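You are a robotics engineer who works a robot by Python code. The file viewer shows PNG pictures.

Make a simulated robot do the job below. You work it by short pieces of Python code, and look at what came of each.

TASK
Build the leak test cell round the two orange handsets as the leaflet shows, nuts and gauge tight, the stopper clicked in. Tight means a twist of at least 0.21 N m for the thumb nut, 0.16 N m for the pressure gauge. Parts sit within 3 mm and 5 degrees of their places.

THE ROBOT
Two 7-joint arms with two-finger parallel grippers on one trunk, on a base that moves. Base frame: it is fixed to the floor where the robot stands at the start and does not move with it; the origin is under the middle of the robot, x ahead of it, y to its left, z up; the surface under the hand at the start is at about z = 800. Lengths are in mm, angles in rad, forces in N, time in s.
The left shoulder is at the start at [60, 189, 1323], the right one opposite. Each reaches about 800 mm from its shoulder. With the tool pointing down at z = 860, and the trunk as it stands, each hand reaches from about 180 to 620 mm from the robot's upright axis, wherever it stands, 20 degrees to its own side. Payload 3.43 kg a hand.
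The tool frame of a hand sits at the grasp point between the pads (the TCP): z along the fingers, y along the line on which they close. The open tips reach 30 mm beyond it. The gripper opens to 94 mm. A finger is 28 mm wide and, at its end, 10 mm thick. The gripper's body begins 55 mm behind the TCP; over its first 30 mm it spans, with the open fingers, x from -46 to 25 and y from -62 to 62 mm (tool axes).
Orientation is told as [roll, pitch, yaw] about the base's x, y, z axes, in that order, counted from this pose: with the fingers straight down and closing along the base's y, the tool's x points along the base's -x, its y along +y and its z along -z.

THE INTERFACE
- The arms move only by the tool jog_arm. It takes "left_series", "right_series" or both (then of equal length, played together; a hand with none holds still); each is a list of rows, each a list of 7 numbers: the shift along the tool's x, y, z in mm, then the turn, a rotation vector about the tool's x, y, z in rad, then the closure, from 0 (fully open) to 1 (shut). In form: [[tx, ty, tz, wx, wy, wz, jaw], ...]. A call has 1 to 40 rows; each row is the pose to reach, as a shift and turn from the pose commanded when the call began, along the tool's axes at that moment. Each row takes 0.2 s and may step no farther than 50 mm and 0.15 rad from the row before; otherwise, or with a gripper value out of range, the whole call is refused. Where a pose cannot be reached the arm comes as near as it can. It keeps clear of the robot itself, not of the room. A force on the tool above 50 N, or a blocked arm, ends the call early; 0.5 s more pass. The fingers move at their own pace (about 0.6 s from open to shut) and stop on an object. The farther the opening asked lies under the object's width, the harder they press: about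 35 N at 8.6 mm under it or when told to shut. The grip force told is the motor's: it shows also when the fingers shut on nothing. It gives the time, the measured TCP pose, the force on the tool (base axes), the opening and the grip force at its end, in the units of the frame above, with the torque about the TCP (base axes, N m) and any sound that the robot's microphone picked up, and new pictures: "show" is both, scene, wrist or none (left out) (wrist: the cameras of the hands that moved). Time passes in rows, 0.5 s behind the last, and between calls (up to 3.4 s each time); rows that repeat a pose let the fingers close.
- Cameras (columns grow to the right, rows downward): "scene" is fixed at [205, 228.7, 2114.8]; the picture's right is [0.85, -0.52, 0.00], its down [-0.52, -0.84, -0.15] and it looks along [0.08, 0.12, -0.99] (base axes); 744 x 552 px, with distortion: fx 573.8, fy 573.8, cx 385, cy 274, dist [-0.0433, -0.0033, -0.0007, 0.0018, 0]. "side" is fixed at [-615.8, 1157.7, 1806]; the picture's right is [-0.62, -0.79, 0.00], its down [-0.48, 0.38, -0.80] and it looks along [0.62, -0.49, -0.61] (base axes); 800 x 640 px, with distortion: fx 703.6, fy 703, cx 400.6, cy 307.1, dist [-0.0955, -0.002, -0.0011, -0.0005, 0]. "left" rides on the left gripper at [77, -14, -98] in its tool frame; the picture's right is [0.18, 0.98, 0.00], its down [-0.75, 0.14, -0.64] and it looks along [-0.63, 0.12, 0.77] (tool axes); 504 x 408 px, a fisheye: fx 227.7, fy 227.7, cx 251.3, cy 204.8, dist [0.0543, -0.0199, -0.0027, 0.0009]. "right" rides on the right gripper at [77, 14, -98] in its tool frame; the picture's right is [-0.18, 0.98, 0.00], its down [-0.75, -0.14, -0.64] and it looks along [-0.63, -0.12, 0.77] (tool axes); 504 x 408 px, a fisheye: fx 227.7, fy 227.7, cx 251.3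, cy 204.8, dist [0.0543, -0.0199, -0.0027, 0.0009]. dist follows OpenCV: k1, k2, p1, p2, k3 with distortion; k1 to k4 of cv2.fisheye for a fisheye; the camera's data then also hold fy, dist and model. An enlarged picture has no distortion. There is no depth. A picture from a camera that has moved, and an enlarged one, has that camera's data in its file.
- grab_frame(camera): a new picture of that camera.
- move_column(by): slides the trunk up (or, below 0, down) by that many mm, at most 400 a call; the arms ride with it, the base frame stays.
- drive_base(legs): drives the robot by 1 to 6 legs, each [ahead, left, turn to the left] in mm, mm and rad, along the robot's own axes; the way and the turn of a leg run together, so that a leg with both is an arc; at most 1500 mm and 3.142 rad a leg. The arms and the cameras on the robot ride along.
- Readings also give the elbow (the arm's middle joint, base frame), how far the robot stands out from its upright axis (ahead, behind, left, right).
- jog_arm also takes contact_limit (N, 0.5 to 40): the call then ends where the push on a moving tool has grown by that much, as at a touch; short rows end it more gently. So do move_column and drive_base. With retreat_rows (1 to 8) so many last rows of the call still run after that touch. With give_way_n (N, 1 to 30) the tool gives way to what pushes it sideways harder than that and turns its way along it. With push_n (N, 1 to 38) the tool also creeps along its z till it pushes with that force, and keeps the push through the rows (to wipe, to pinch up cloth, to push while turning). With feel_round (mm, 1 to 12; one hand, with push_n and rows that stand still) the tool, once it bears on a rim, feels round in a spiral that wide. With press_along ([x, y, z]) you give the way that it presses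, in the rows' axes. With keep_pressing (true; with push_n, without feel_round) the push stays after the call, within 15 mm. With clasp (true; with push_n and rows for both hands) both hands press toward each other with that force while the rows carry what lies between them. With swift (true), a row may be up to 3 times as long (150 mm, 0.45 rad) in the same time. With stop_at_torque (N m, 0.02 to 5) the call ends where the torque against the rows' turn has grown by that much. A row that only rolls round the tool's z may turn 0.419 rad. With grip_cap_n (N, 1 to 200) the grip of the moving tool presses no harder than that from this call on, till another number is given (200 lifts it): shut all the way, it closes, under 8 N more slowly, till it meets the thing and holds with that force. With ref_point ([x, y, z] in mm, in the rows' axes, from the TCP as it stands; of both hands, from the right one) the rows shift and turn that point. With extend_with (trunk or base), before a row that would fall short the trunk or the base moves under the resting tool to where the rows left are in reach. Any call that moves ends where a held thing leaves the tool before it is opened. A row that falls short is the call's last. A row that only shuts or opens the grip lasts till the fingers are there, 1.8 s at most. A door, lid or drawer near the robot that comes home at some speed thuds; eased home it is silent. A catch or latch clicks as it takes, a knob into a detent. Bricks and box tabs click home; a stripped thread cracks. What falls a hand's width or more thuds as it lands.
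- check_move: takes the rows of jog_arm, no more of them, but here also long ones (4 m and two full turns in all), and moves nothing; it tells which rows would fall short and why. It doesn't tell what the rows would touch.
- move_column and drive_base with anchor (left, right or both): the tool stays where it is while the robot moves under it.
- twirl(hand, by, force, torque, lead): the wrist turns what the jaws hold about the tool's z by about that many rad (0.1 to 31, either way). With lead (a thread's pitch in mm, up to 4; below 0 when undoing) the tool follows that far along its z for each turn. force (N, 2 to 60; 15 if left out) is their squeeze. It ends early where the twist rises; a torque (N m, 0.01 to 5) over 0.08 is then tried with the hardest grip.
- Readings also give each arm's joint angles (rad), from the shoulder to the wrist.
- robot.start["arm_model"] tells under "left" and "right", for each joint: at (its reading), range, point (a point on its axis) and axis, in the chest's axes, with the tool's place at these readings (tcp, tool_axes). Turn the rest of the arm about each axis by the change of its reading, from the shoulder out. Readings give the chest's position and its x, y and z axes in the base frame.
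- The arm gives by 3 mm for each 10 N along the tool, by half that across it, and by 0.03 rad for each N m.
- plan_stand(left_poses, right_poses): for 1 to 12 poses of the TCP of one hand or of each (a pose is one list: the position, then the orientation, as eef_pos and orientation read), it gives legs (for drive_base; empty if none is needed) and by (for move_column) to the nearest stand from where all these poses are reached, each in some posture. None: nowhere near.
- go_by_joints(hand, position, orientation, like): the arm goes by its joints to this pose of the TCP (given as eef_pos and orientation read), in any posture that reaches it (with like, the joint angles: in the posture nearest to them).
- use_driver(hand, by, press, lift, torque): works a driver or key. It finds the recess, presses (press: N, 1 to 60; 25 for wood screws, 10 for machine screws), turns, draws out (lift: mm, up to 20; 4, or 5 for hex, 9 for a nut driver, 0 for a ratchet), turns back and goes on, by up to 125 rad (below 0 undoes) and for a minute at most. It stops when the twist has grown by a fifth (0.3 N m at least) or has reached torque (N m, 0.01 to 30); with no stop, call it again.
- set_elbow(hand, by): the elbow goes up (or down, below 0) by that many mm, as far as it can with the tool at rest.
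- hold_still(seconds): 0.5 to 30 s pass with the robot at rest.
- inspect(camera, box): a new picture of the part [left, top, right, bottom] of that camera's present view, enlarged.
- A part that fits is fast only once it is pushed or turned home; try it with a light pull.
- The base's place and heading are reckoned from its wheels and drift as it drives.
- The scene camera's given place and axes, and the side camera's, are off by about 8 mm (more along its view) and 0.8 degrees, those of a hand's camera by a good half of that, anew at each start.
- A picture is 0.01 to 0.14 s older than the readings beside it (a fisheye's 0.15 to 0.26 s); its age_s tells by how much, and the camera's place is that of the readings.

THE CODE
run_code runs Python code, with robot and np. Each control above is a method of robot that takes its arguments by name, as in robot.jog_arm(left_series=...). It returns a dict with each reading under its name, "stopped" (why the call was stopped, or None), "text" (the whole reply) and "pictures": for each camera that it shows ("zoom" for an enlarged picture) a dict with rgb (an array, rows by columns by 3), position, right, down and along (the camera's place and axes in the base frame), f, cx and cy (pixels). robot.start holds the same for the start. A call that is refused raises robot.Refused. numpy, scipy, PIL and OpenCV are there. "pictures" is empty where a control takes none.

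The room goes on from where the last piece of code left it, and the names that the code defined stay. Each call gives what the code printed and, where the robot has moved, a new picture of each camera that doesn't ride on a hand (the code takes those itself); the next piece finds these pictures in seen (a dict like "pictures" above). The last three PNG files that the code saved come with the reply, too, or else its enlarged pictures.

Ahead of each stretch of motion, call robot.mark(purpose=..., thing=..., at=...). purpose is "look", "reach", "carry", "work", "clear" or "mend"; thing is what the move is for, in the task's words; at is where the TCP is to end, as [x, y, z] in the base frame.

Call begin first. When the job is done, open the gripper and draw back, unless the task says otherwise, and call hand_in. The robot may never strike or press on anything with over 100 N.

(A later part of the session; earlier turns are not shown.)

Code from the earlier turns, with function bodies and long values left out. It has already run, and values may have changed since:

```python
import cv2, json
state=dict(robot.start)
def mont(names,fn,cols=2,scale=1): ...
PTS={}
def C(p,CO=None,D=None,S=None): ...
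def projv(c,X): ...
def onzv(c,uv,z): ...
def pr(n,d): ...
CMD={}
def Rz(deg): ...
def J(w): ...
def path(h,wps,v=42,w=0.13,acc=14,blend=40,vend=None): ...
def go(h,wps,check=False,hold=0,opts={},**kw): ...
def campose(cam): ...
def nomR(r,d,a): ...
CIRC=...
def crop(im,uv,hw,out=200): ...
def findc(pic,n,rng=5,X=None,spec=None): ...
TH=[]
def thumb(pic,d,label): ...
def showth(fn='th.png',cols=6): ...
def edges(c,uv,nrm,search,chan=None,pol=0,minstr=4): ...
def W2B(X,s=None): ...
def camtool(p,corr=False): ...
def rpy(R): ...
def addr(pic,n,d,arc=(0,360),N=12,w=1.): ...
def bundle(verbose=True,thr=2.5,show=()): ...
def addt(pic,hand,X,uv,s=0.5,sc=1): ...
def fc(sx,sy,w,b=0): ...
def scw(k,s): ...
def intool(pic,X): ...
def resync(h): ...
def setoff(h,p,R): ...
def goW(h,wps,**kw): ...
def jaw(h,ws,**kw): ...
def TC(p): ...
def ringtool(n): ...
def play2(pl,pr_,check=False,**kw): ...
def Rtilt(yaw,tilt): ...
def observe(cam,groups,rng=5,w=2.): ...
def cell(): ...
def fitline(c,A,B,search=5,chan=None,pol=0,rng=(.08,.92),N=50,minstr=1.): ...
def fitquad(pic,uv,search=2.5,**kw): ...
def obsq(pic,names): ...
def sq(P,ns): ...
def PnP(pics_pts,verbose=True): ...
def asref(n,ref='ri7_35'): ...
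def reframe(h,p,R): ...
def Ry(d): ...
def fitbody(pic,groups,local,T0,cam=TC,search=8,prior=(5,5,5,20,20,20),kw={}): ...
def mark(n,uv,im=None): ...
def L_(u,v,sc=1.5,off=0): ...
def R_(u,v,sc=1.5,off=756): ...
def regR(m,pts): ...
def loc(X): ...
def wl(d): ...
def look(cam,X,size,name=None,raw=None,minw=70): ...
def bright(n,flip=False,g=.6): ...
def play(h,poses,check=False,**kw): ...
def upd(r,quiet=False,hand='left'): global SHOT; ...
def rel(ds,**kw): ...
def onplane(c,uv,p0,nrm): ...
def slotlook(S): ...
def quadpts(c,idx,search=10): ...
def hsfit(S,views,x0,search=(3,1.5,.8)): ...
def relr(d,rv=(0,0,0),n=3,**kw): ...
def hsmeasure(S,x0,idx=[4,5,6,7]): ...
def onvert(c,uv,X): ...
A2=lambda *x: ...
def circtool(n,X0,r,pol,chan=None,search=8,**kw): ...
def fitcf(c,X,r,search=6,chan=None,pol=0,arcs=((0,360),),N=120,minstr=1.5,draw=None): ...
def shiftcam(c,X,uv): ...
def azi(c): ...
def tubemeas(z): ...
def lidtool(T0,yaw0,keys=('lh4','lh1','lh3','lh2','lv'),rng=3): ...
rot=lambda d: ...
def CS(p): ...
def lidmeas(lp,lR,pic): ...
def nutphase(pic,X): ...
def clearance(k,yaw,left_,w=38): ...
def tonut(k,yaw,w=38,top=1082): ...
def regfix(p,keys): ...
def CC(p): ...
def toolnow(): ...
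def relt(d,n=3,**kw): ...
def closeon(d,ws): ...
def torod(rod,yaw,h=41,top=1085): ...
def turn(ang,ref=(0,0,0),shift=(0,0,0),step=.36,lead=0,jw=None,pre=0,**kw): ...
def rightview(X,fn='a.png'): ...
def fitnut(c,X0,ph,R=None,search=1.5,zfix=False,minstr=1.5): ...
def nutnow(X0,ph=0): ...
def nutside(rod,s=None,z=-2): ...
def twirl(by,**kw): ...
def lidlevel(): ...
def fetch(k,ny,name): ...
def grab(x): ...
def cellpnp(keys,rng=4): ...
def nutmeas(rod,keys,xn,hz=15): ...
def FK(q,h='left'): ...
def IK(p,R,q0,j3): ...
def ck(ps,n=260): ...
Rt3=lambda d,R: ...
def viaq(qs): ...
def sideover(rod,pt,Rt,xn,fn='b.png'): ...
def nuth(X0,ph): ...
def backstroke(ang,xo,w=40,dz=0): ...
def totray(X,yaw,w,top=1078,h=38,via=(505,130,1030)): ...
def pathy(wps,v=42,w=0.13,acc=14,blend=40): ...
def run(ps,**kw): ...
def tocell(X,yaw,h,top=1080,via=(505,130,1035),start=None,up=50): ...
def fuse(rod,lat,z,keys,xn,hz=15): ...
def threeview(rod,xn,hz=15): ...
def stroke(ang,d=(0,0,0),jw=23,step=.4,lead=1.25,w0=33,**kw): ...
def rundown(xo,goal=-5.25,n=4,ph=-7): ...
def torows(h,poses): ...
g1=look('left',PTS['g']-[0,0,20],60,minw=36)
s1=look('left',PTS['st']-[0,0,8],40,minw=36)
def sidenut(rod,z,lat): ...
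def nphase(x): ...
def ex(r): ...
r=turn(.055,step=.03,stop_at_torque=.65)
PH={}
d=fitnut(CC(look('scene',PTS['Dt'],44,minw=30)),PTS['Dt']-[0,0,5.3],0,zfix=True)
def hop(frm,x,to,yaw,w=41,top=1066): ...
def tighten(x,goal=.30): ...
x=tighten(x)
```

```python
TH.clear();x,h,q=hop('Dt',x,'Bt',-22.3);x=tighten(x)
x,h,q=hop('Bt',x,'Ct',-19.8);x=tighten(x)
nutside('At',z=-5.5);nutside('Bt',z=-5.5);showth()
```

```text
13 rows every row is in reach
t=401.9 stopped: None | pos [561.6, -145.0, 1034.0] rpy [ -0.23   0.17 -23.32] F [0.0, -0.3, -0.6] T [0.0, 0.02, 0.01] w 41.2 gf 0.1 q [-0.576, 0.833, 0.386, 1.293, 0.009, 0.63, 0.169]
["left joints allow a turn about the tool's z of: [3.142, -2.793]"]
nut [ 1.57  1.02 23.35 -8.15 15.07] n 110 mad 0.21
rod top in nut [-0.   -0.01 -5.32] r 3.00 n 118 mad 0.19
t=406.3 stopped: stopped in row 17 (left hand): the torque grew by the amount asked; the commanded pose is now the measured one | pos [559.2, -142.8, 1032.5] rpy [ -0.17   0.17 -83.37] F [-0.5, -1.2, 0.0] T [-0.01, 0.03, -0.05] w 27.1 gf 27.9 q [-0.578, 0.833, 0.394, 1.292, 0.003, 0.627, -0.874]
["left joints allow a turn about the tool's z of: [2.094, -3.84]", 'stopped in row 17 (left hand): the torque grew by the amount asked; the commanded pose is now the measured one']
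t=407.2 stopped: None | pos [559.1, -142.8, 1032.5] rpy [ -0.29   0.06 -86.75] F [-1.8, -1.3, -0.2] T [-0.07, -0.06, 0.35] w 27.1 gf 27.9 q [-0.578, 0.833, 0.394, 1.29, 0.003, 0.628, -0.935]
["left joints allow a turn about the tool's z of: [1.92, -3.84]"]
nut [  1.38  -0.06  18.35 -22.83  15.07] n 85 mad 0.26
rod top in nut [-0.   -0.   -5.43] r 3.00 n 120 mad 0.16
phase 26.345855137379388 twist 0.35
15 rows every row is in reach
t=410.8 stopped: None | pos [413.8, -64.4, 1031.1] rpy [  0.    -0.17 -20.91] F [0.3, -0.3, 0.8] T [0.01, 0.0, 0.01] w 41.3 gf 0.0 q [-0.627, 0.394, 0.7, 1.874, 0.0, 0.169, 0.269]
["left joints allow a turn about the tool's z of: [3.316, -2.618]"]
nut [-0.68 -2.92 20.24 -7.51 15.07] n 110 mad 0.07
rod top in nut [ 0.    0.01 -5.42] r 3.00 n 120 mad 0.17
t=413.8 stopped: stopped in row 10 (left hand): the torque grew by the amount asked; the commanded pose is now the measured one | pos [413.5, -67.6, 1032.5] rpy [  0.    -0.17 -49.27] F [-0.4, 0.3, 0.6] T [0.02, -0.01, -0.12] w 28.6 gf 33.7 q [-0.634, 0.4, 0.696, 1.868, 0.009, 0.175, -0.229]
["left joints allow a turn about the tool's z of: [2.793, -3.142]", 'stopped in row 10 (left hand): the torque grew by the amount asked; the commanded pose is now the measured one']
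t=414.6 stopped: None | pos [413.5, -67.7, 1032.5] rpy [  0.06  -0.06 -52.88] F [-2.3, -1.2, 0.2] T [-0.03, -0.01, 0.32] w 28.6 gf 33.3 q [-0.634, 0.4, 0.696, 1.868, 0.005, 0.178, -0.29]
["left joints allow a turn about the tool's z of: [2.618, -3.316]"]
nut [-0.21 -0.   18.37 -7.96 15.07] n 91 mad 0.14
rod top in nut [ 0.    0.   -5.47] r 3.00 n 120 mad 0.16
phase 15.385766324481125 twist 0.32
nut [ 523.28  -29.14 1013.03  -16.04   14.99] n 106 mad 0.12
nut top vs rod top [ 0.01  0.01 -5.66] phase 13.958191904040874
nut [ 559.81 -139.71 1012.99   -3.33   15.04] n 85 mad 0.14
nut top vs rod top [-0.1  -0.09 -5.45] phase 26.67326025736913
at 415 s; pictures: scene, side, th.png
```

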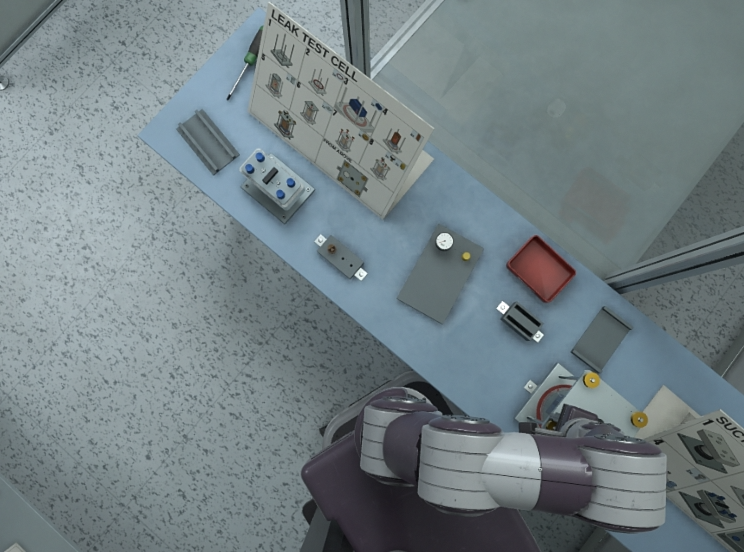

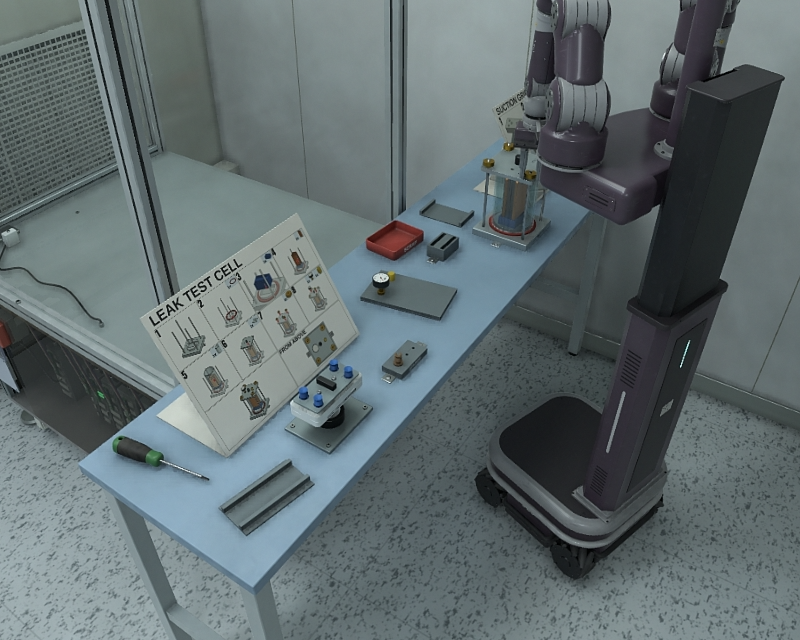

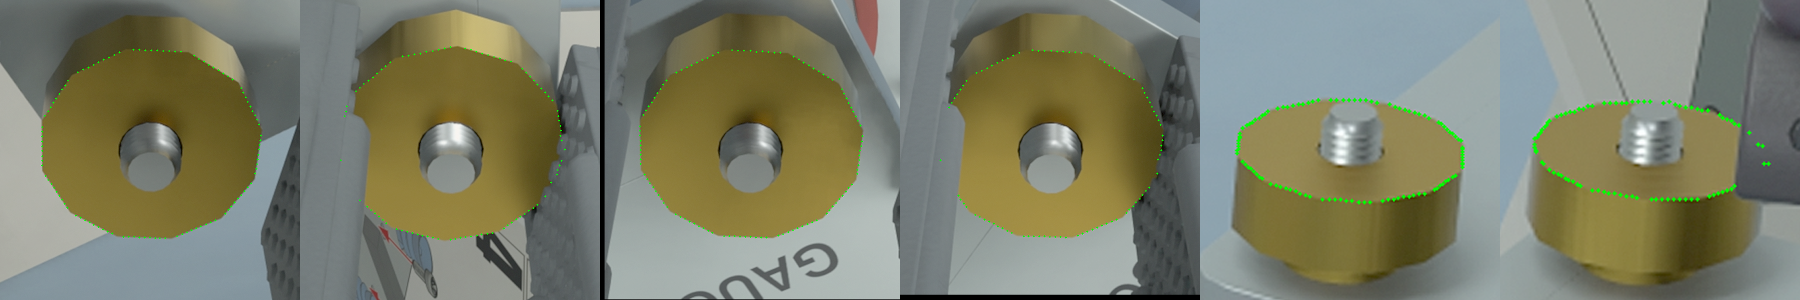

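```python
g2=look('side',PTS['g']-[0,0,20],50,minw=26);g3=look('scene',[PTS['g'],PTS['st']],50,minw=30)
mont([bright(g1),bright(s1),g2],'b.png',3)
z1=robot.inspect(camera='scene',box=[320,120,420,194])['pictures']['zoom']['rgb'];z2=robot.inspect(camera='side',box=[270,275,345,335])['pictures']['zoom']['rgb'];z3=robot.inspect(camera='side',box=[215,365,295,429])['pictures']['zoom']['rgb'];z4=robot.inspect(camera='scene',box=[325,158,379,198])['pictures']['zoom']['rgb']
mont([z1,z2,z3,z4],'a.png',2)
```

```text
at 415 s; pictures: a.png
```

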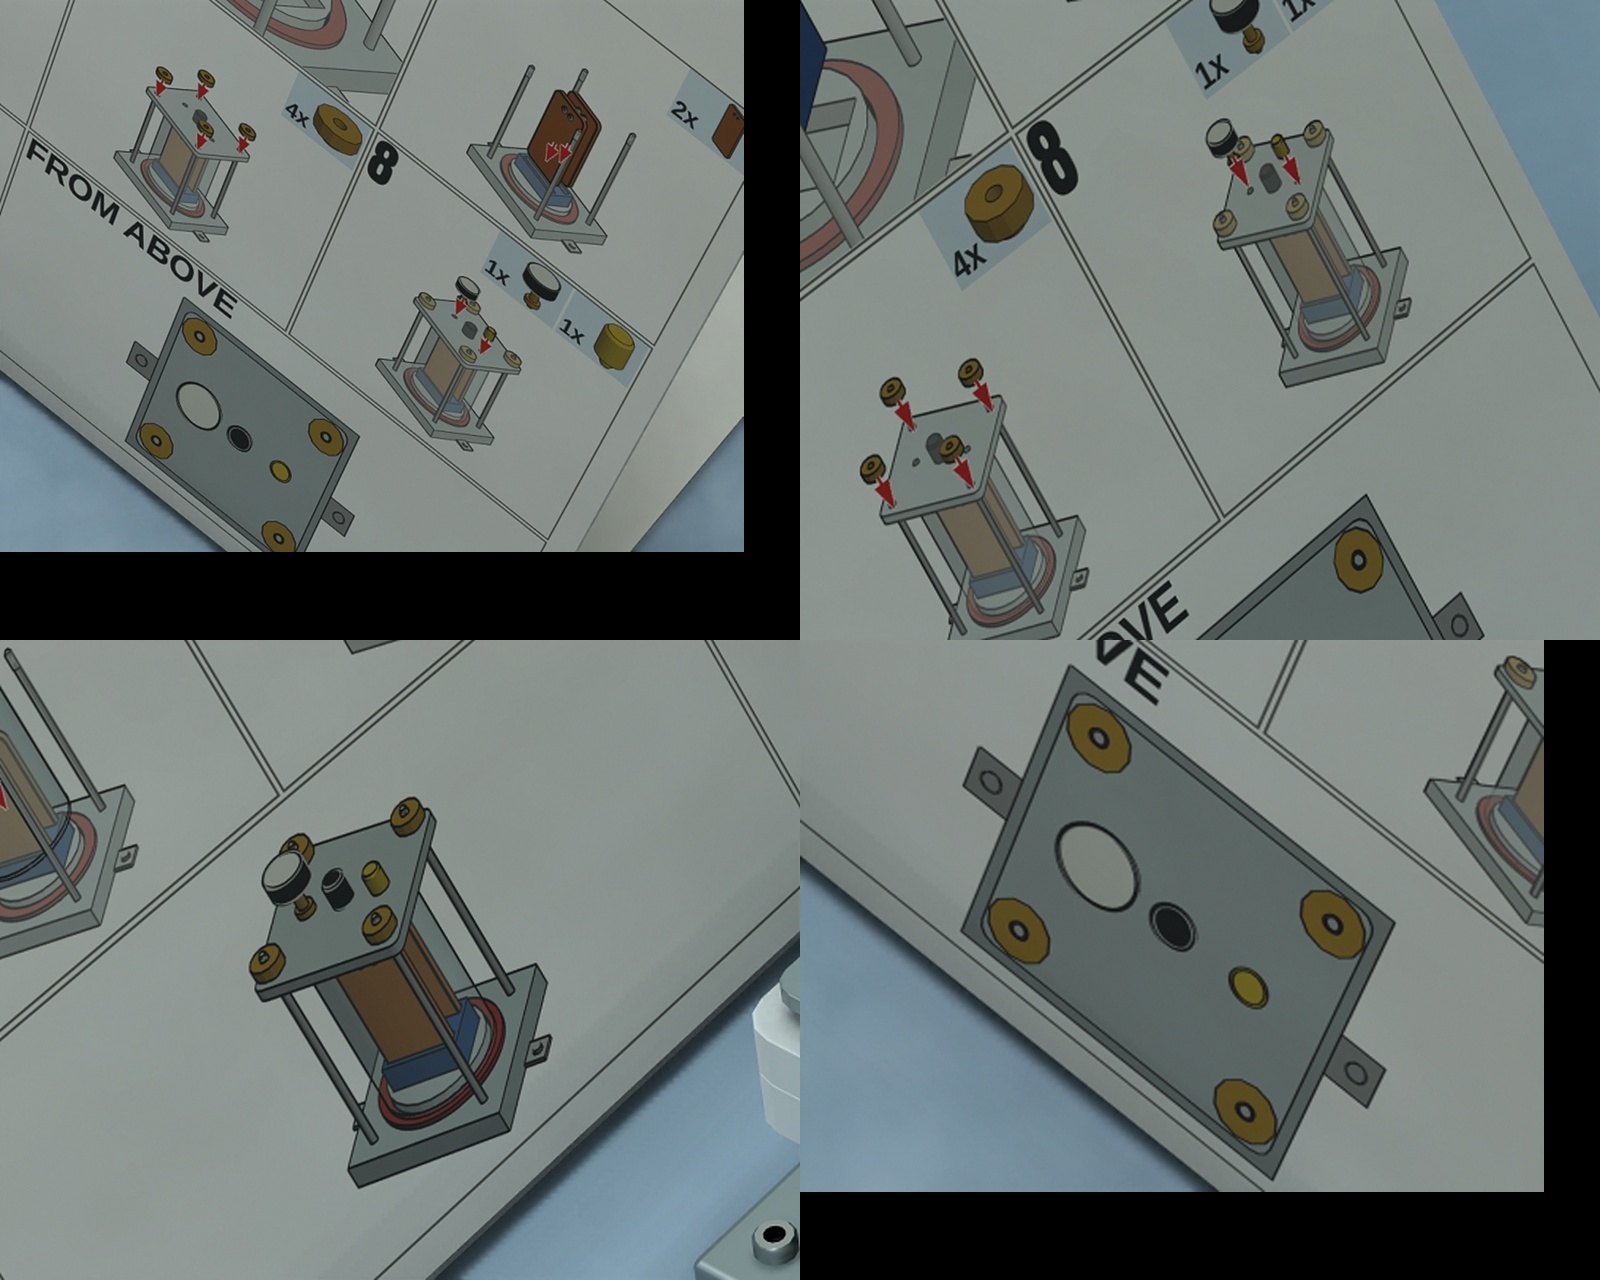

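```python
def ruler(c,im,X,zs,r):
    im=im.copy();w=np.cross(X-c['position'],[0,0,1]);w/=np.linalg.norm(w);b=np.linspace(0,2*np.pi,36,endpoint=False)
    for z,r_ in zip(zs,r):
        for u in projv(c,np.c_[X[0]+r_*np.cos(b),X[1]+r_*np.sin(b),0*b+z]): cv2.circle(im,tuple(int(round(v)) for v in u),1,(0,255,0),-1)
    return im
A_=ruler(C(g1),bright(g1),PTS['g'],[855.8,839,810.3],[20,20,4.6]);B_=ruler(C(s1),bright(s1),PTS['st'],[830.1,810.3],[7,9])
C_=ruler(CS(g2),bright(g2),PTS['g'],[855.8,839,810.3],[20,20,4.6]);C_=ruler(CS(g2),C_,PTS['st'],[830.1,810.3],[7,9])
mont([cv2.resize(A_,(800,800)),cv2.resize(B_,(800,800)),C_,g3],'b.png',2)
```

```text
at 415 s; pictures: b.png
```

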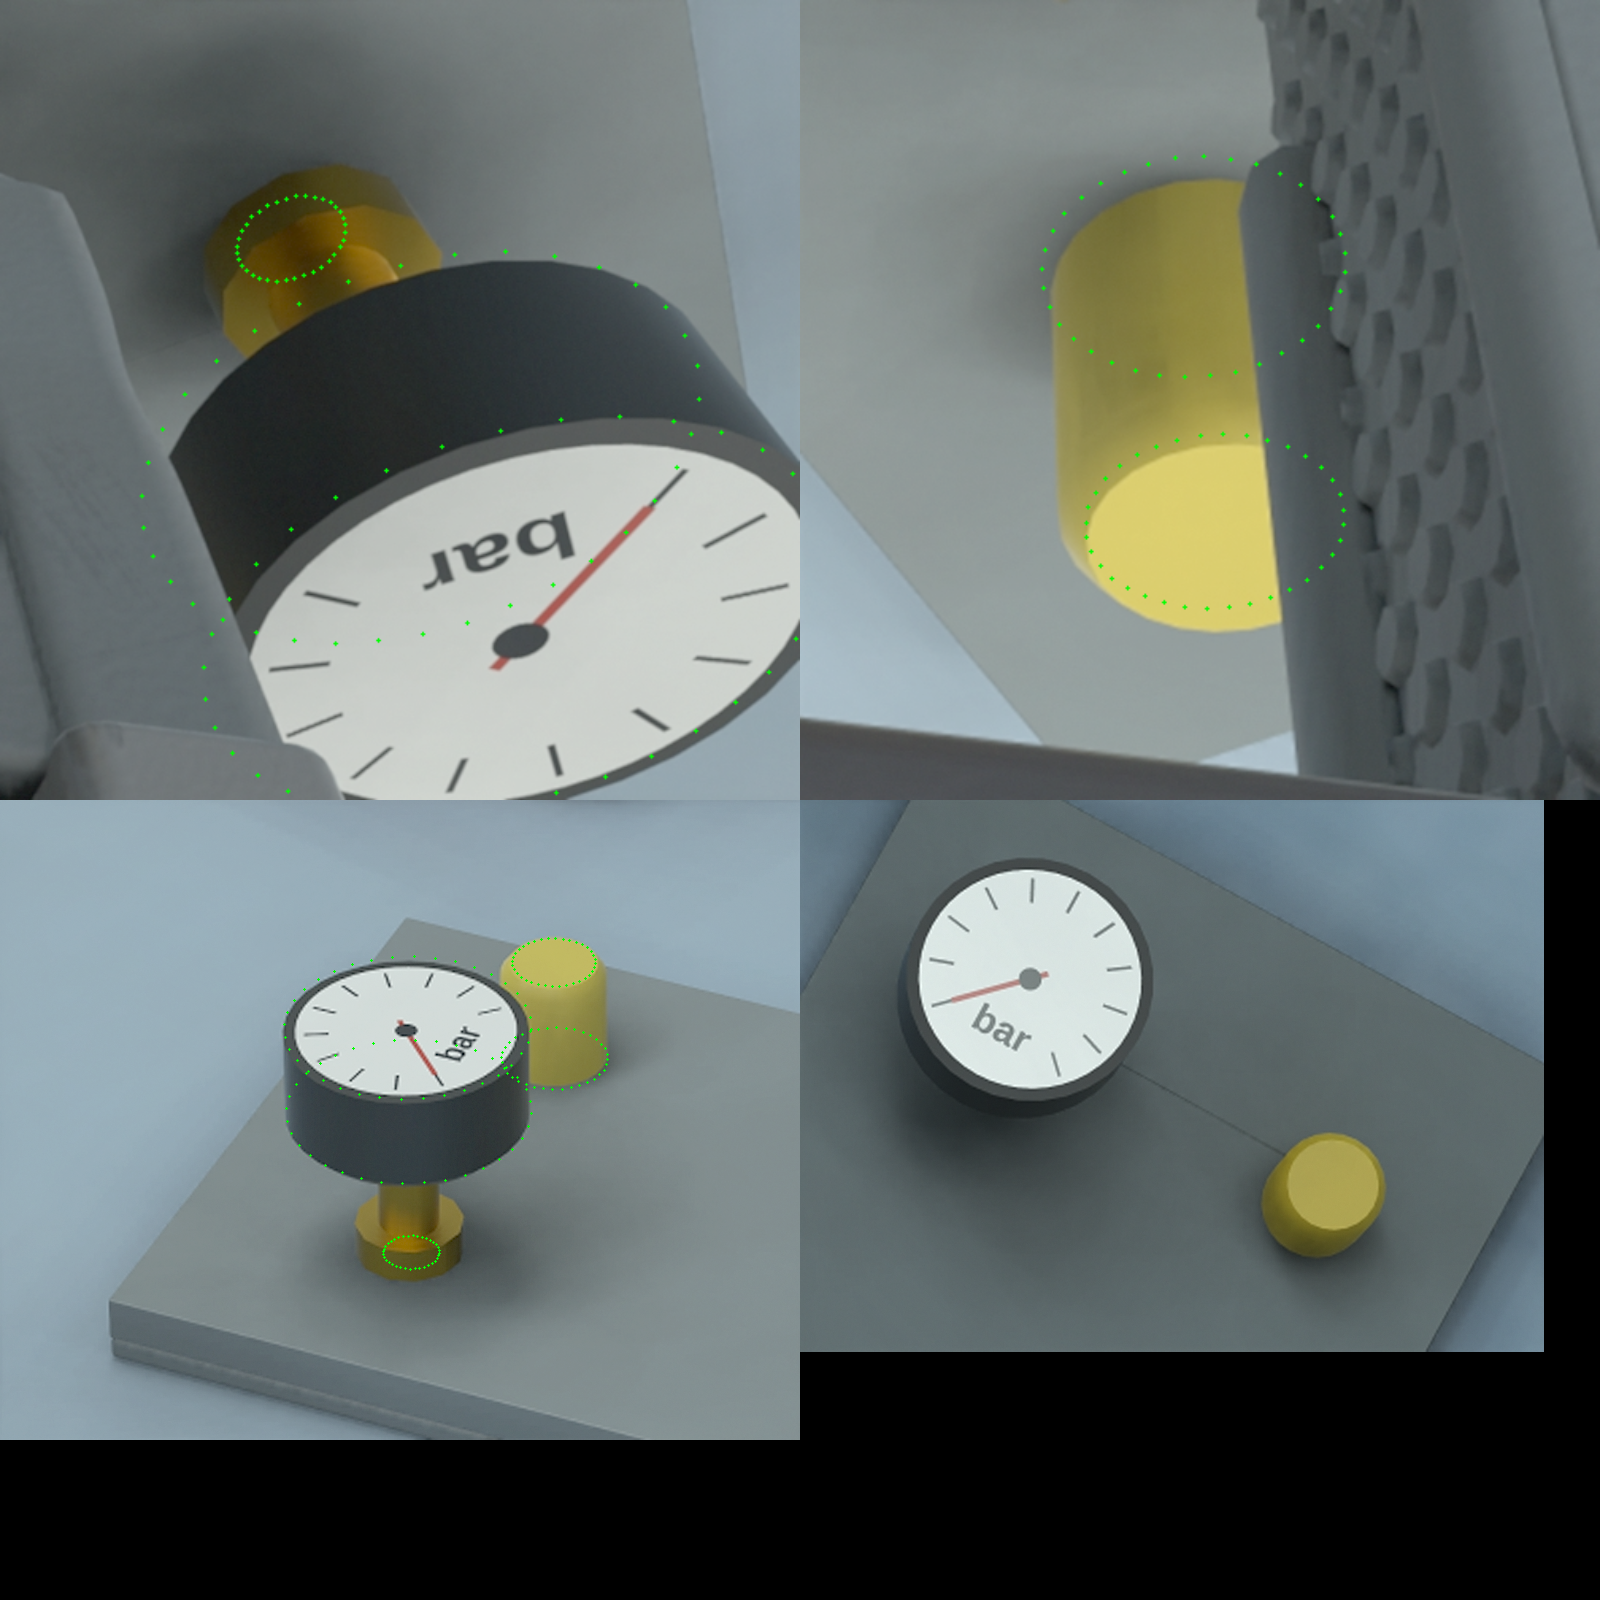

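```python
TH.clear();x,h,q=hop('Ct',x,'At',-23);print('phase',nphase(x))
assert np.hypot(x[0],x[1])<4 and 16.5<x[2]<24
robot.mark(purpose='work',thing='thumb nut',at=[float(v) for v in CMD['left'][0]])
r=stroke(.075,(.7*x[0],.7*x[1],.6*(x[2]-19)),jw=19,step=.03,stop_at_torque=.65,w0=36);ex(r)
x,h,q=nuth([0,0,19],-7);print('phase',nphase(x));nutside('Bt',z=-5.5);nutside('Ct',z=-5.5);showth()
```

```text
10 rows every row is in reach
t=417.5 stopped: None | pos [525.2, -33.2, 1031.8] rpy [  0.     0.17 -24.18] F [-0.5, -0.2, 0.4] T [0.02, -0.02, -0.01] w 40.7 gf 0.0 q [-0.386, 0.585, 0.562, 1.602, 0.0, 0.394, -0.03]
["left joints allow a turn about the tool's z of: [2.967, -2.967]"]
nut [ 1.84  0.67 19.5  -7.68 15.07] n 109 mad 0.10
rod top in nut [ 0.01  0.02 -5.5 ] r 3.00 n 116 mad 0.19
phase 13.90584481045141
t=419.0 stopped: None | pos [524.5, -31.3, 1034.1] rpy [  0.     0.17 -28.3 ] F [1.0, 1.1, 0.2] T [-0.02, 0.0, 0.03] w 28.4 gf 33.6 q [-0.387, 0.583, 0.562, 1.604, -0.007, 0.394, -0.094]
["left joints allow a turn about the tool's z of: [2.793, -2.967]"]
nut [  0.87   0.02  19.86 -10.99  15.07] n 94 mad 0.13
rod top in nut [ 0.01  0.02 -5.48] r 3.00 n 119 mad 0.19
phase 13.044070656848842
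nut [ 559.82 -139.7  1012.99   -3.56   15.04] n 107 mad 0.15
nut top vs rod top [-0.09 -0.08 -5.46] phase 26.44389813118309
nut [ 413.42  -65.88 1013.02  -14.42   15.01] n 102 mad 0.14
nut top vs rod top [-0.04 -0.03 -5.41] phase 15.58479297502554
at 419 s; pictures: scene, side, th.png
```

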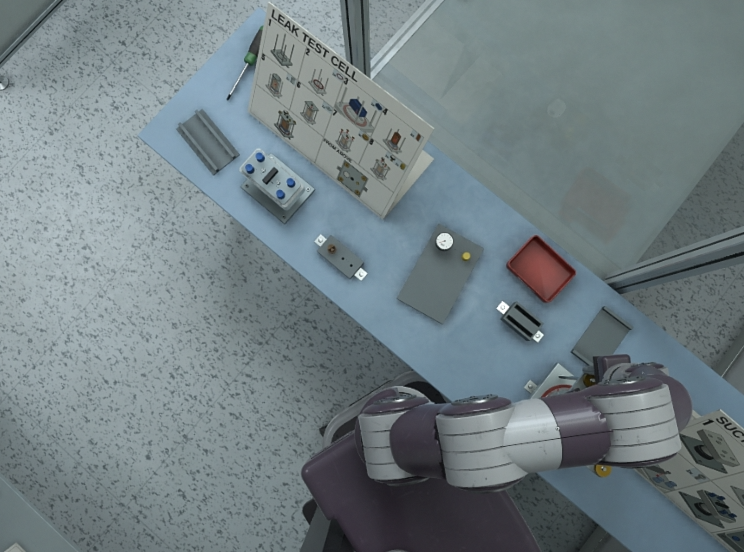

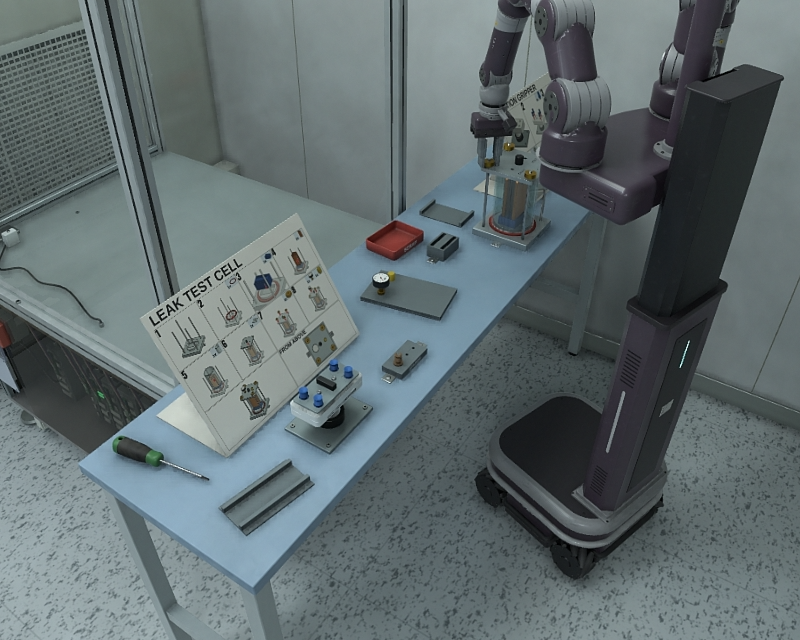

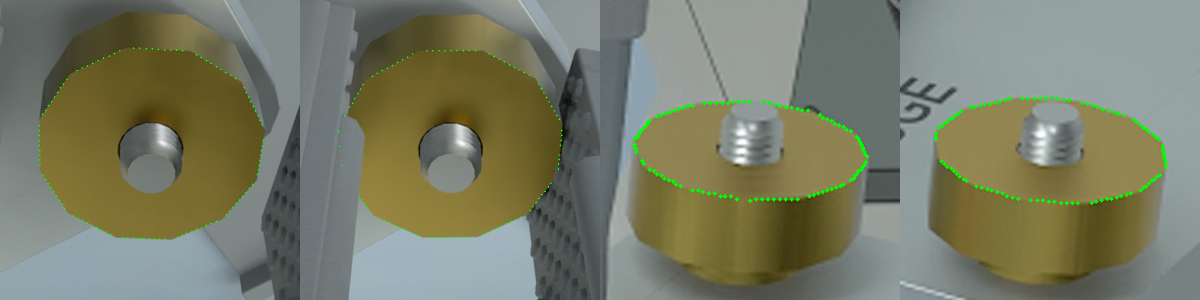

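```python
TH.clear();r=turn(.05,step=.03,stop_at_torque=.65);ex(r)
x,h,q=nuth([0,0,19],-7);print('phase',nphase(x));nutside('At',z=-5.5);showth()
```

```text
t=419.9 stopped: None | pos [524.6, -31.5, 1034.1] rpy [  0.17   0.17 -31.4 ] F [1.4, 1.1, -0.3] T [-0.05, -0.01, -0.04] w 27.9 gf 32.5 q [-0.387, 0.581, 0.564, 1.606, -0.007, 0.391, -0.148]
["left joints allow a turn about the tool's z of: [2.793, -3.142]"]
nut [  1.01   0.03  20.09 -14.47  15.07] n 90 mad 0.19
rod top in nut [ 0.01  0.02 -5.54] r 3.00 n 117 mad 0.17
phase 13.460748323581385
nut [ 523.3   -29.13 1013.03   13.65   15.01] n 80 mad 0.19
nut top vs rod top [ 0.03  0.02 -5.66] phase 13.650703225812842
at 420 s; pictures: scene, side, th.png
```

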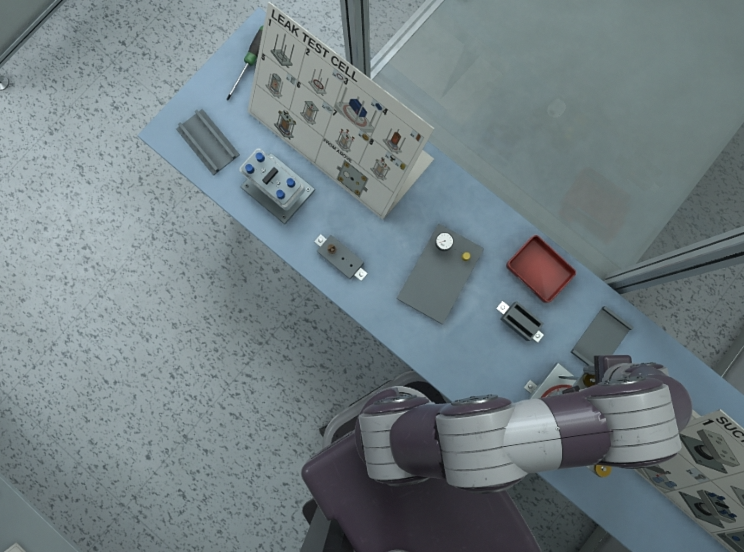

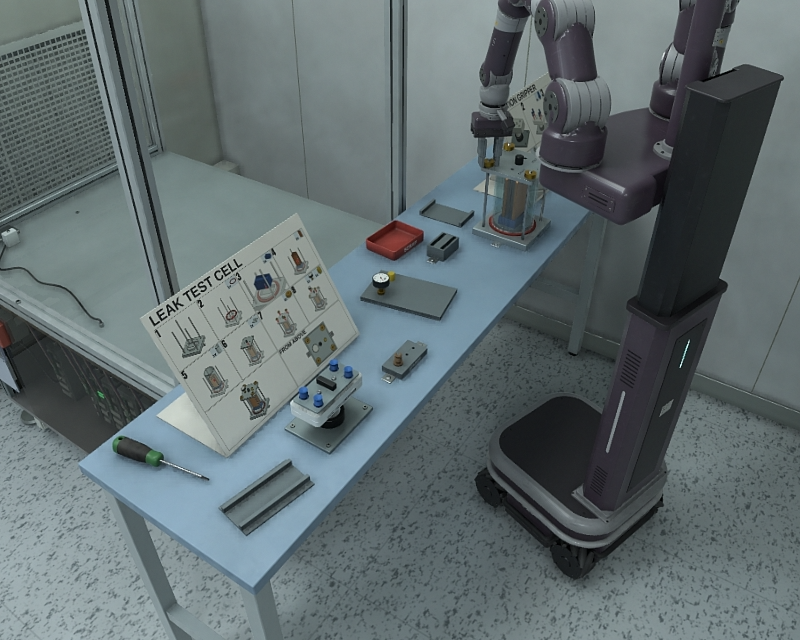

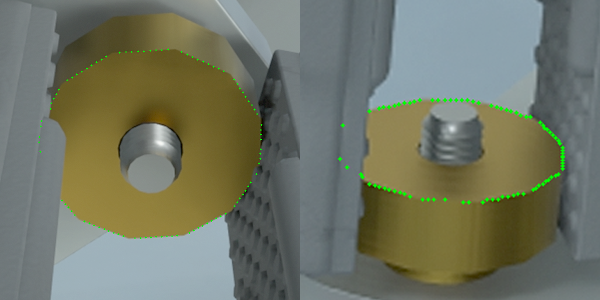

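```python
TH.clear();r=turn(.18,step=.04,stop_at_torque=.5);ex(r)
x,h,q=nuth([0,0,19],-7);print('phase',nphase(x));nutside('At',z=-5.5);showth()
```

```text
t=421.4 stopped: None | pos [524.3, -31.4, 1033.9] rpy [  0.     0.06 -40.68] F [-1.7, -1.6, -0.2] T [-0.05, 0.09, 0.45] w 27.0 gf 29.4 q [-0.386, 0.583, 0.564, 1.606, 0.0, 0.391, -0.318]
["left joints allow a turn about the tool's z of: [2.618, -3.316]"]
nut [  0.81  -0.03  19.7  -23.91  15.07] n 87 mad 0.11
rod top in nut [ 0.    0.01 -5.48] r 3.00 n 120 mad 0.16
phase 13.60425972280622
nut [ 523.27  -29.15 1013.03  -16.48   15.  ] n 79 mad 0.16
nut top vs rod top [-0.   -0.   -5.66] phase 13.515960745036448
at 421 s; pictures: scene, side, th.png
```

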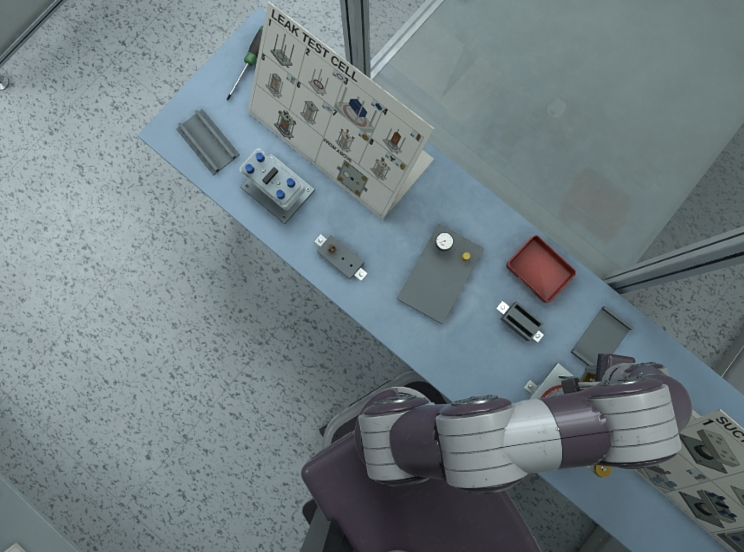

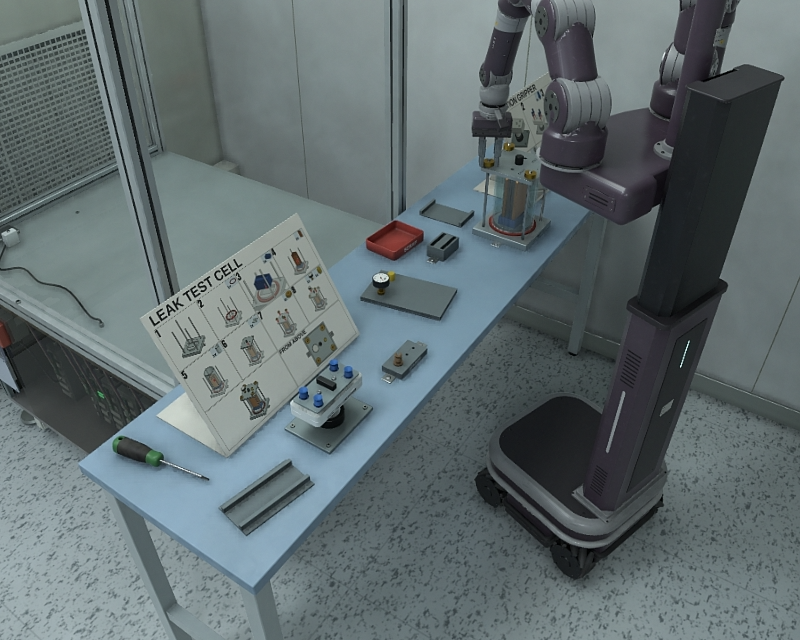

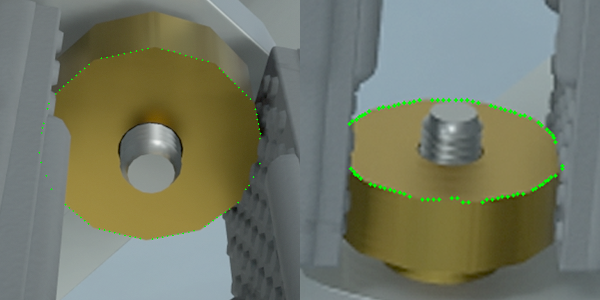

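```python
TH.clear();pt,Rt=toolnow();reframe('left',PTS['At']-[0,0,5.5]-Rt@x[:3],Ry(-1)@Rt)
c0,Rc,_=CMD['left'];CMD['left'][2]=J(43);G=PTS['g']
robot.mark(purpose='reach',thing='pressure gauge',at=[float(v) for v in G+[0,0,13.5]])
ps=[(c0,Rc,J(43))]+pathy([(c0+[0,0,1068-c0[2]],-41,J(46)),([515,70,1062],-20,J(56)),(G+[0,0,85],40),(G+[0,0,34],40)],blend=[16,50,30])
print(np.round([np.r_[p[0],rpy(p[1])[2]] for p in ps]));r=run(ps)
def gaugenow(X0):
    pt,Rt=toolnow();q=look('left',pt+Rt@np.array(X0,float),56,minw=36);c=TC(q)
    im=bright(q);g=cv2.cvtColor(im,cv2.COLOR_RGB2GRAY);X=np.array(X0,float)
    for s_ in (30,12): X=fitcf(c,X,18,s_,None,-1,minstr=4)['X']
    X=circtool(q,X,18,-1,minstr=4) ;b=np.linspace(0,2*np.pi,48,endpoint=False);im=im.copy()
    for u in projv(c,X+18*np.c_[np.cos(b),np.sin(b),0*b]): cv2.circle(im,tuple(int(round(v)) for v in u),1,(0,255,0),-1)
    TH.append(cv2.resize(im,(400,400)));return X
print(CIRC.get('g'));pt,Rt=toolnow();print(Rt.T@(G-pt),rpy(Rt));xg=gaugenow(Rt.T@(G-pt));showth()
```

```text
[[ 524.  -30. 1033.  -41.]
 [ 524.  -30. 1042.  -41.]
 [ 524.  -26. 1065.  -40.]
 [ 521.    5. 1066.  -34.]
 [ 518.   40. 1063.  -26.]
 [ 513.   75. 1057.  -19.]
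 [ 508.  110. 1045.  -12.]
 [ 501.  145. 1031.   -4.]
 [ 495.  181. 1016.    3.]
 [ 488.  216. 1001.   10.]
 [ 482.  251.  986.   17.]
 [ 476.  287.  972.   25.]
 [ 469.  322.  957.   32.]
 [ 464.  353.  938.   38.]
 [ 462.  361.  912.   40.]
 [ 462.  361.  895.   40.]
 [ 462.  361.  890.   40.]]
17 rows every row is in reach
t=426.3 stopped: None | pos [464.4, 357.2, 890.2] rpy [-0.11  0.23 39.53] F [0.5, 0.0, -0.1] T [-0.02, 0.0, 0.0] w 56.2 gf 0.0 q [0.7, 1.0, 0.618, 1.312, 0.005, 0.215, -0.01]
["left joints allow a turn about the tool's z of: [2.967, -2.967]"]
(18, -1, None)
[-2.57 -0.07 34.24] [-0.01  0.13 39.98]
in tool [-1.16  1.12 32.9 ] n 120 mad 0.01
at 426 s; pictures: scene, side, th.png
```

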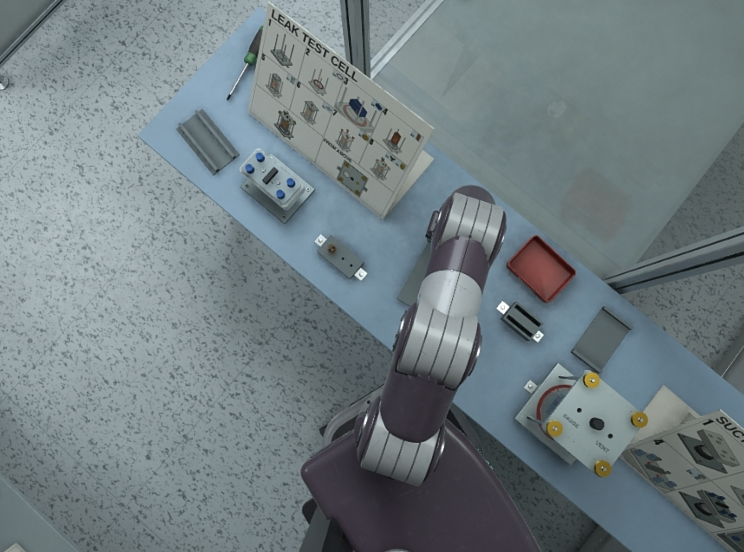

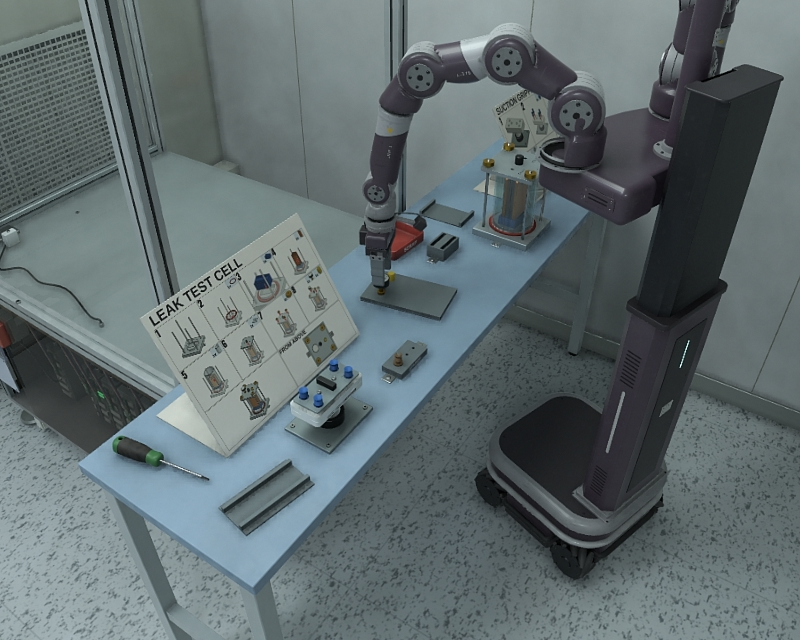

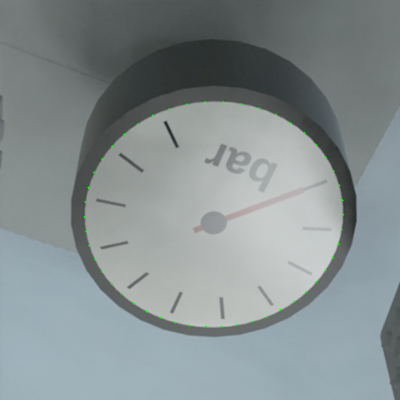

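```python
TH.clear();r=relt((xg[0]*.8,xg[1]*.45,xg[2]-13.3),4,contact_limit=4);xg=gaugenow([0,0,13])
assert not r['stopped'] and np.hypot(*xg[:2])<2 and 10<xg[2]<16.5
r=closeon((xg[0]*.5,xg[1]*.5,0),[45,33,33]);xg=gaugenow(xg);pt,Rt=toolnow();print(rpy(Rt));showth()
```

```text
t=427.6 stopped: None | pos [464.3, 358.7, 870.8] rpy [-0.11  0.34 39.53] F [0.3, 0.0, -0.1] T [0.01, 0.02, -0.02] w 56.2 gf 0.1 q [0.702, 1.068, 0.611, 1.26, 0.007, 0.206, -0.012]
in tool [-0.66  0.55 15.11] n 120 mad 0.02
t=428.9 stopped: None | pos [464.6, 359.1, 870.8] rpy [ 0.11  0.23 39.59] F [0.1, 0.8, -0.4] T [0.03, 0.0, 0.0] w 38.4 gf 21.3 q [0.7, 1.068, 0.611, 1.26, -0.009, 0.206, 0.005]
    {'left_mean force': [-0.2, 0.08, -0.11]}
in tool [-0.37 -0.1  13.83] n 110 mad 0.02
[ 0.14  0.14 39.88]
at 429 s; pictures: scene, side, th.png
```

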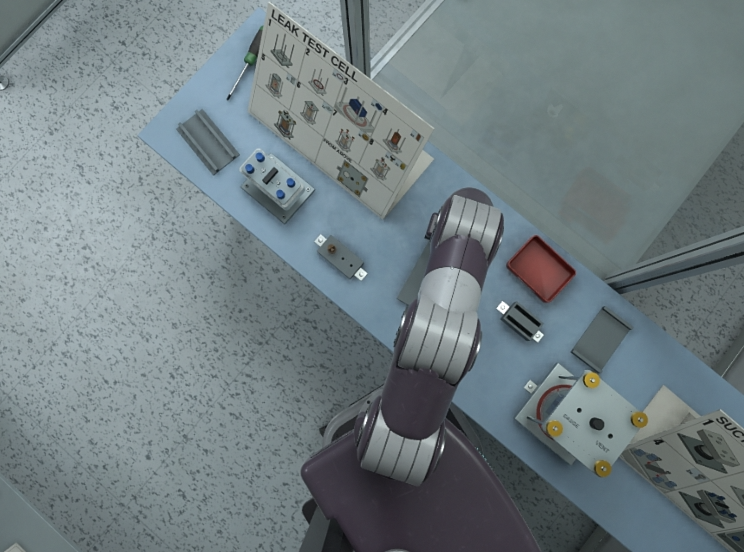

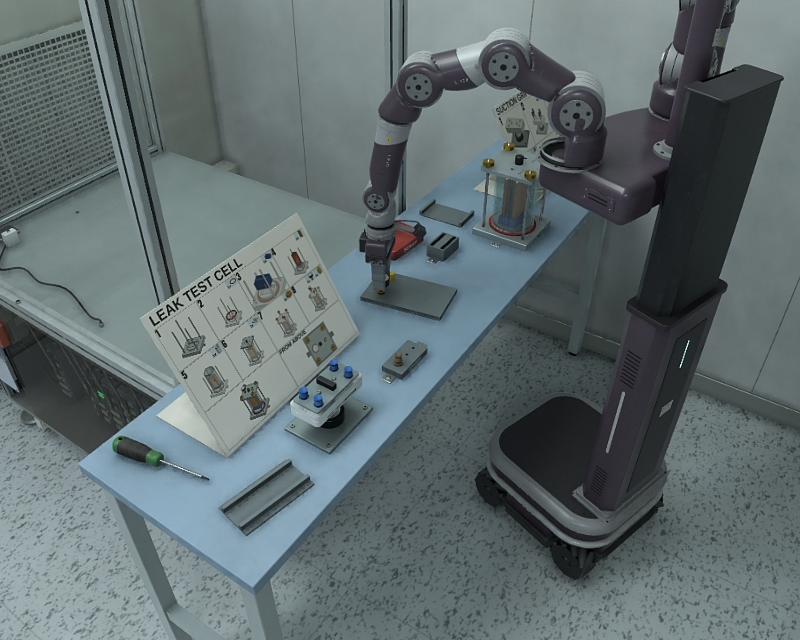

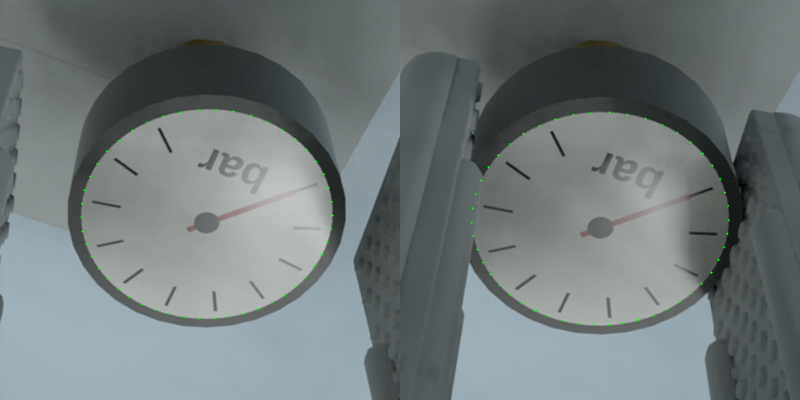

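```python
TH.clear()
def ports():
    for k in('pg','pv'):
        s=look('scene',PTS[k],20,minw=24);c=CC(s);d=fitcf(c,PTS[k],4.62,10,None,1);s2=look('side',PTS[k],20,minw=24);d2=fitcf(CS(s2),PTS[k],4.62,6,None,1)
        print(k,'scene',d['X']-PTS[k],d['n'],round(d['mad'],2),'side',d2['X']-PTS[k],d2['n'])
ports()
reframe('left',G-Rt@xg,CMD['left'][1])
yw=118;T=PTS['pg']-Rz(yw)@np.r_[xg[:2],0];c0=CMD['left'][0]
ps=pathy([(c0+[0,0,55],40),([505,130,1060],80),([T[0],T[1],1104],yw),(T+[0,0,80],yw)],blend=[25,80,14],acc=10)
print(np.round([np.r_[p[0],rpy(p[1])[2]] for p in ps]))
robot.mark(purpose='carry',thing='pressure gauge',at=[float(v) for v in T+[0,0,64]])
r=run(ps);xg=gaugenow(xg);m,s=rightview(PTS['pg']);showth()
```

```text
pg scene [ 0.03 -0.22  0.  ] 78 0.59 side [-0.23 -0.    0.  ] 120
pv scene [-0.25 -0.23  0.  ] 85 0.71 side [-0.47 -0.04  0.  ] 101
[[ 462.  360.  876.   40.]
 [ 462.  360.  893.   40.]
 [ 463.  357.  919.   41.]
 [ 468.  331.  942.   45.]
 [ 474.  296.  963.   51.]
 [ 481.  261.  983.   57.]
 [ 487.  226. 1003.   63.]
 [ 493.  192. 1024.   69.]
 [ 498.  156. 1042.   76.]
 [ 499.  118. 1058.   83.]
 [ 497.   80. 1071.   90.]
 [ 492.   42. 1080.   97.]
 [ 486.    5. 1088.  104.]
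 [ 481.  -28. 1095.  110.]
 [ 477.  -53. 1101.  115.]
 [ 475.  -66. 1093.  118.]
 [ 475.  -67. 1082.  118.]
 [ 475.  -67. 1078.  118.]]
18 rows every row is in reach
t=433.4 stopped: None | pos [476.3, -68.8, 1077.9] rpy [  0.    -0.23 117.34] F [-0.3, -0.4, -0.5] T [0.0, -0.05, 0.04] w 38.4 gf 21.6 q [-0.532, 0.396, 0.569, 1.754, -0.005, 0.422, 2.594]
["left joints allow a turn about the tool's z of: [5.585, -0.349]"]
in tool [-0.36 -0.1  13.86] n 109 mad 0.02
at 433 s; pictures: scene, side, a.png, th.png
```

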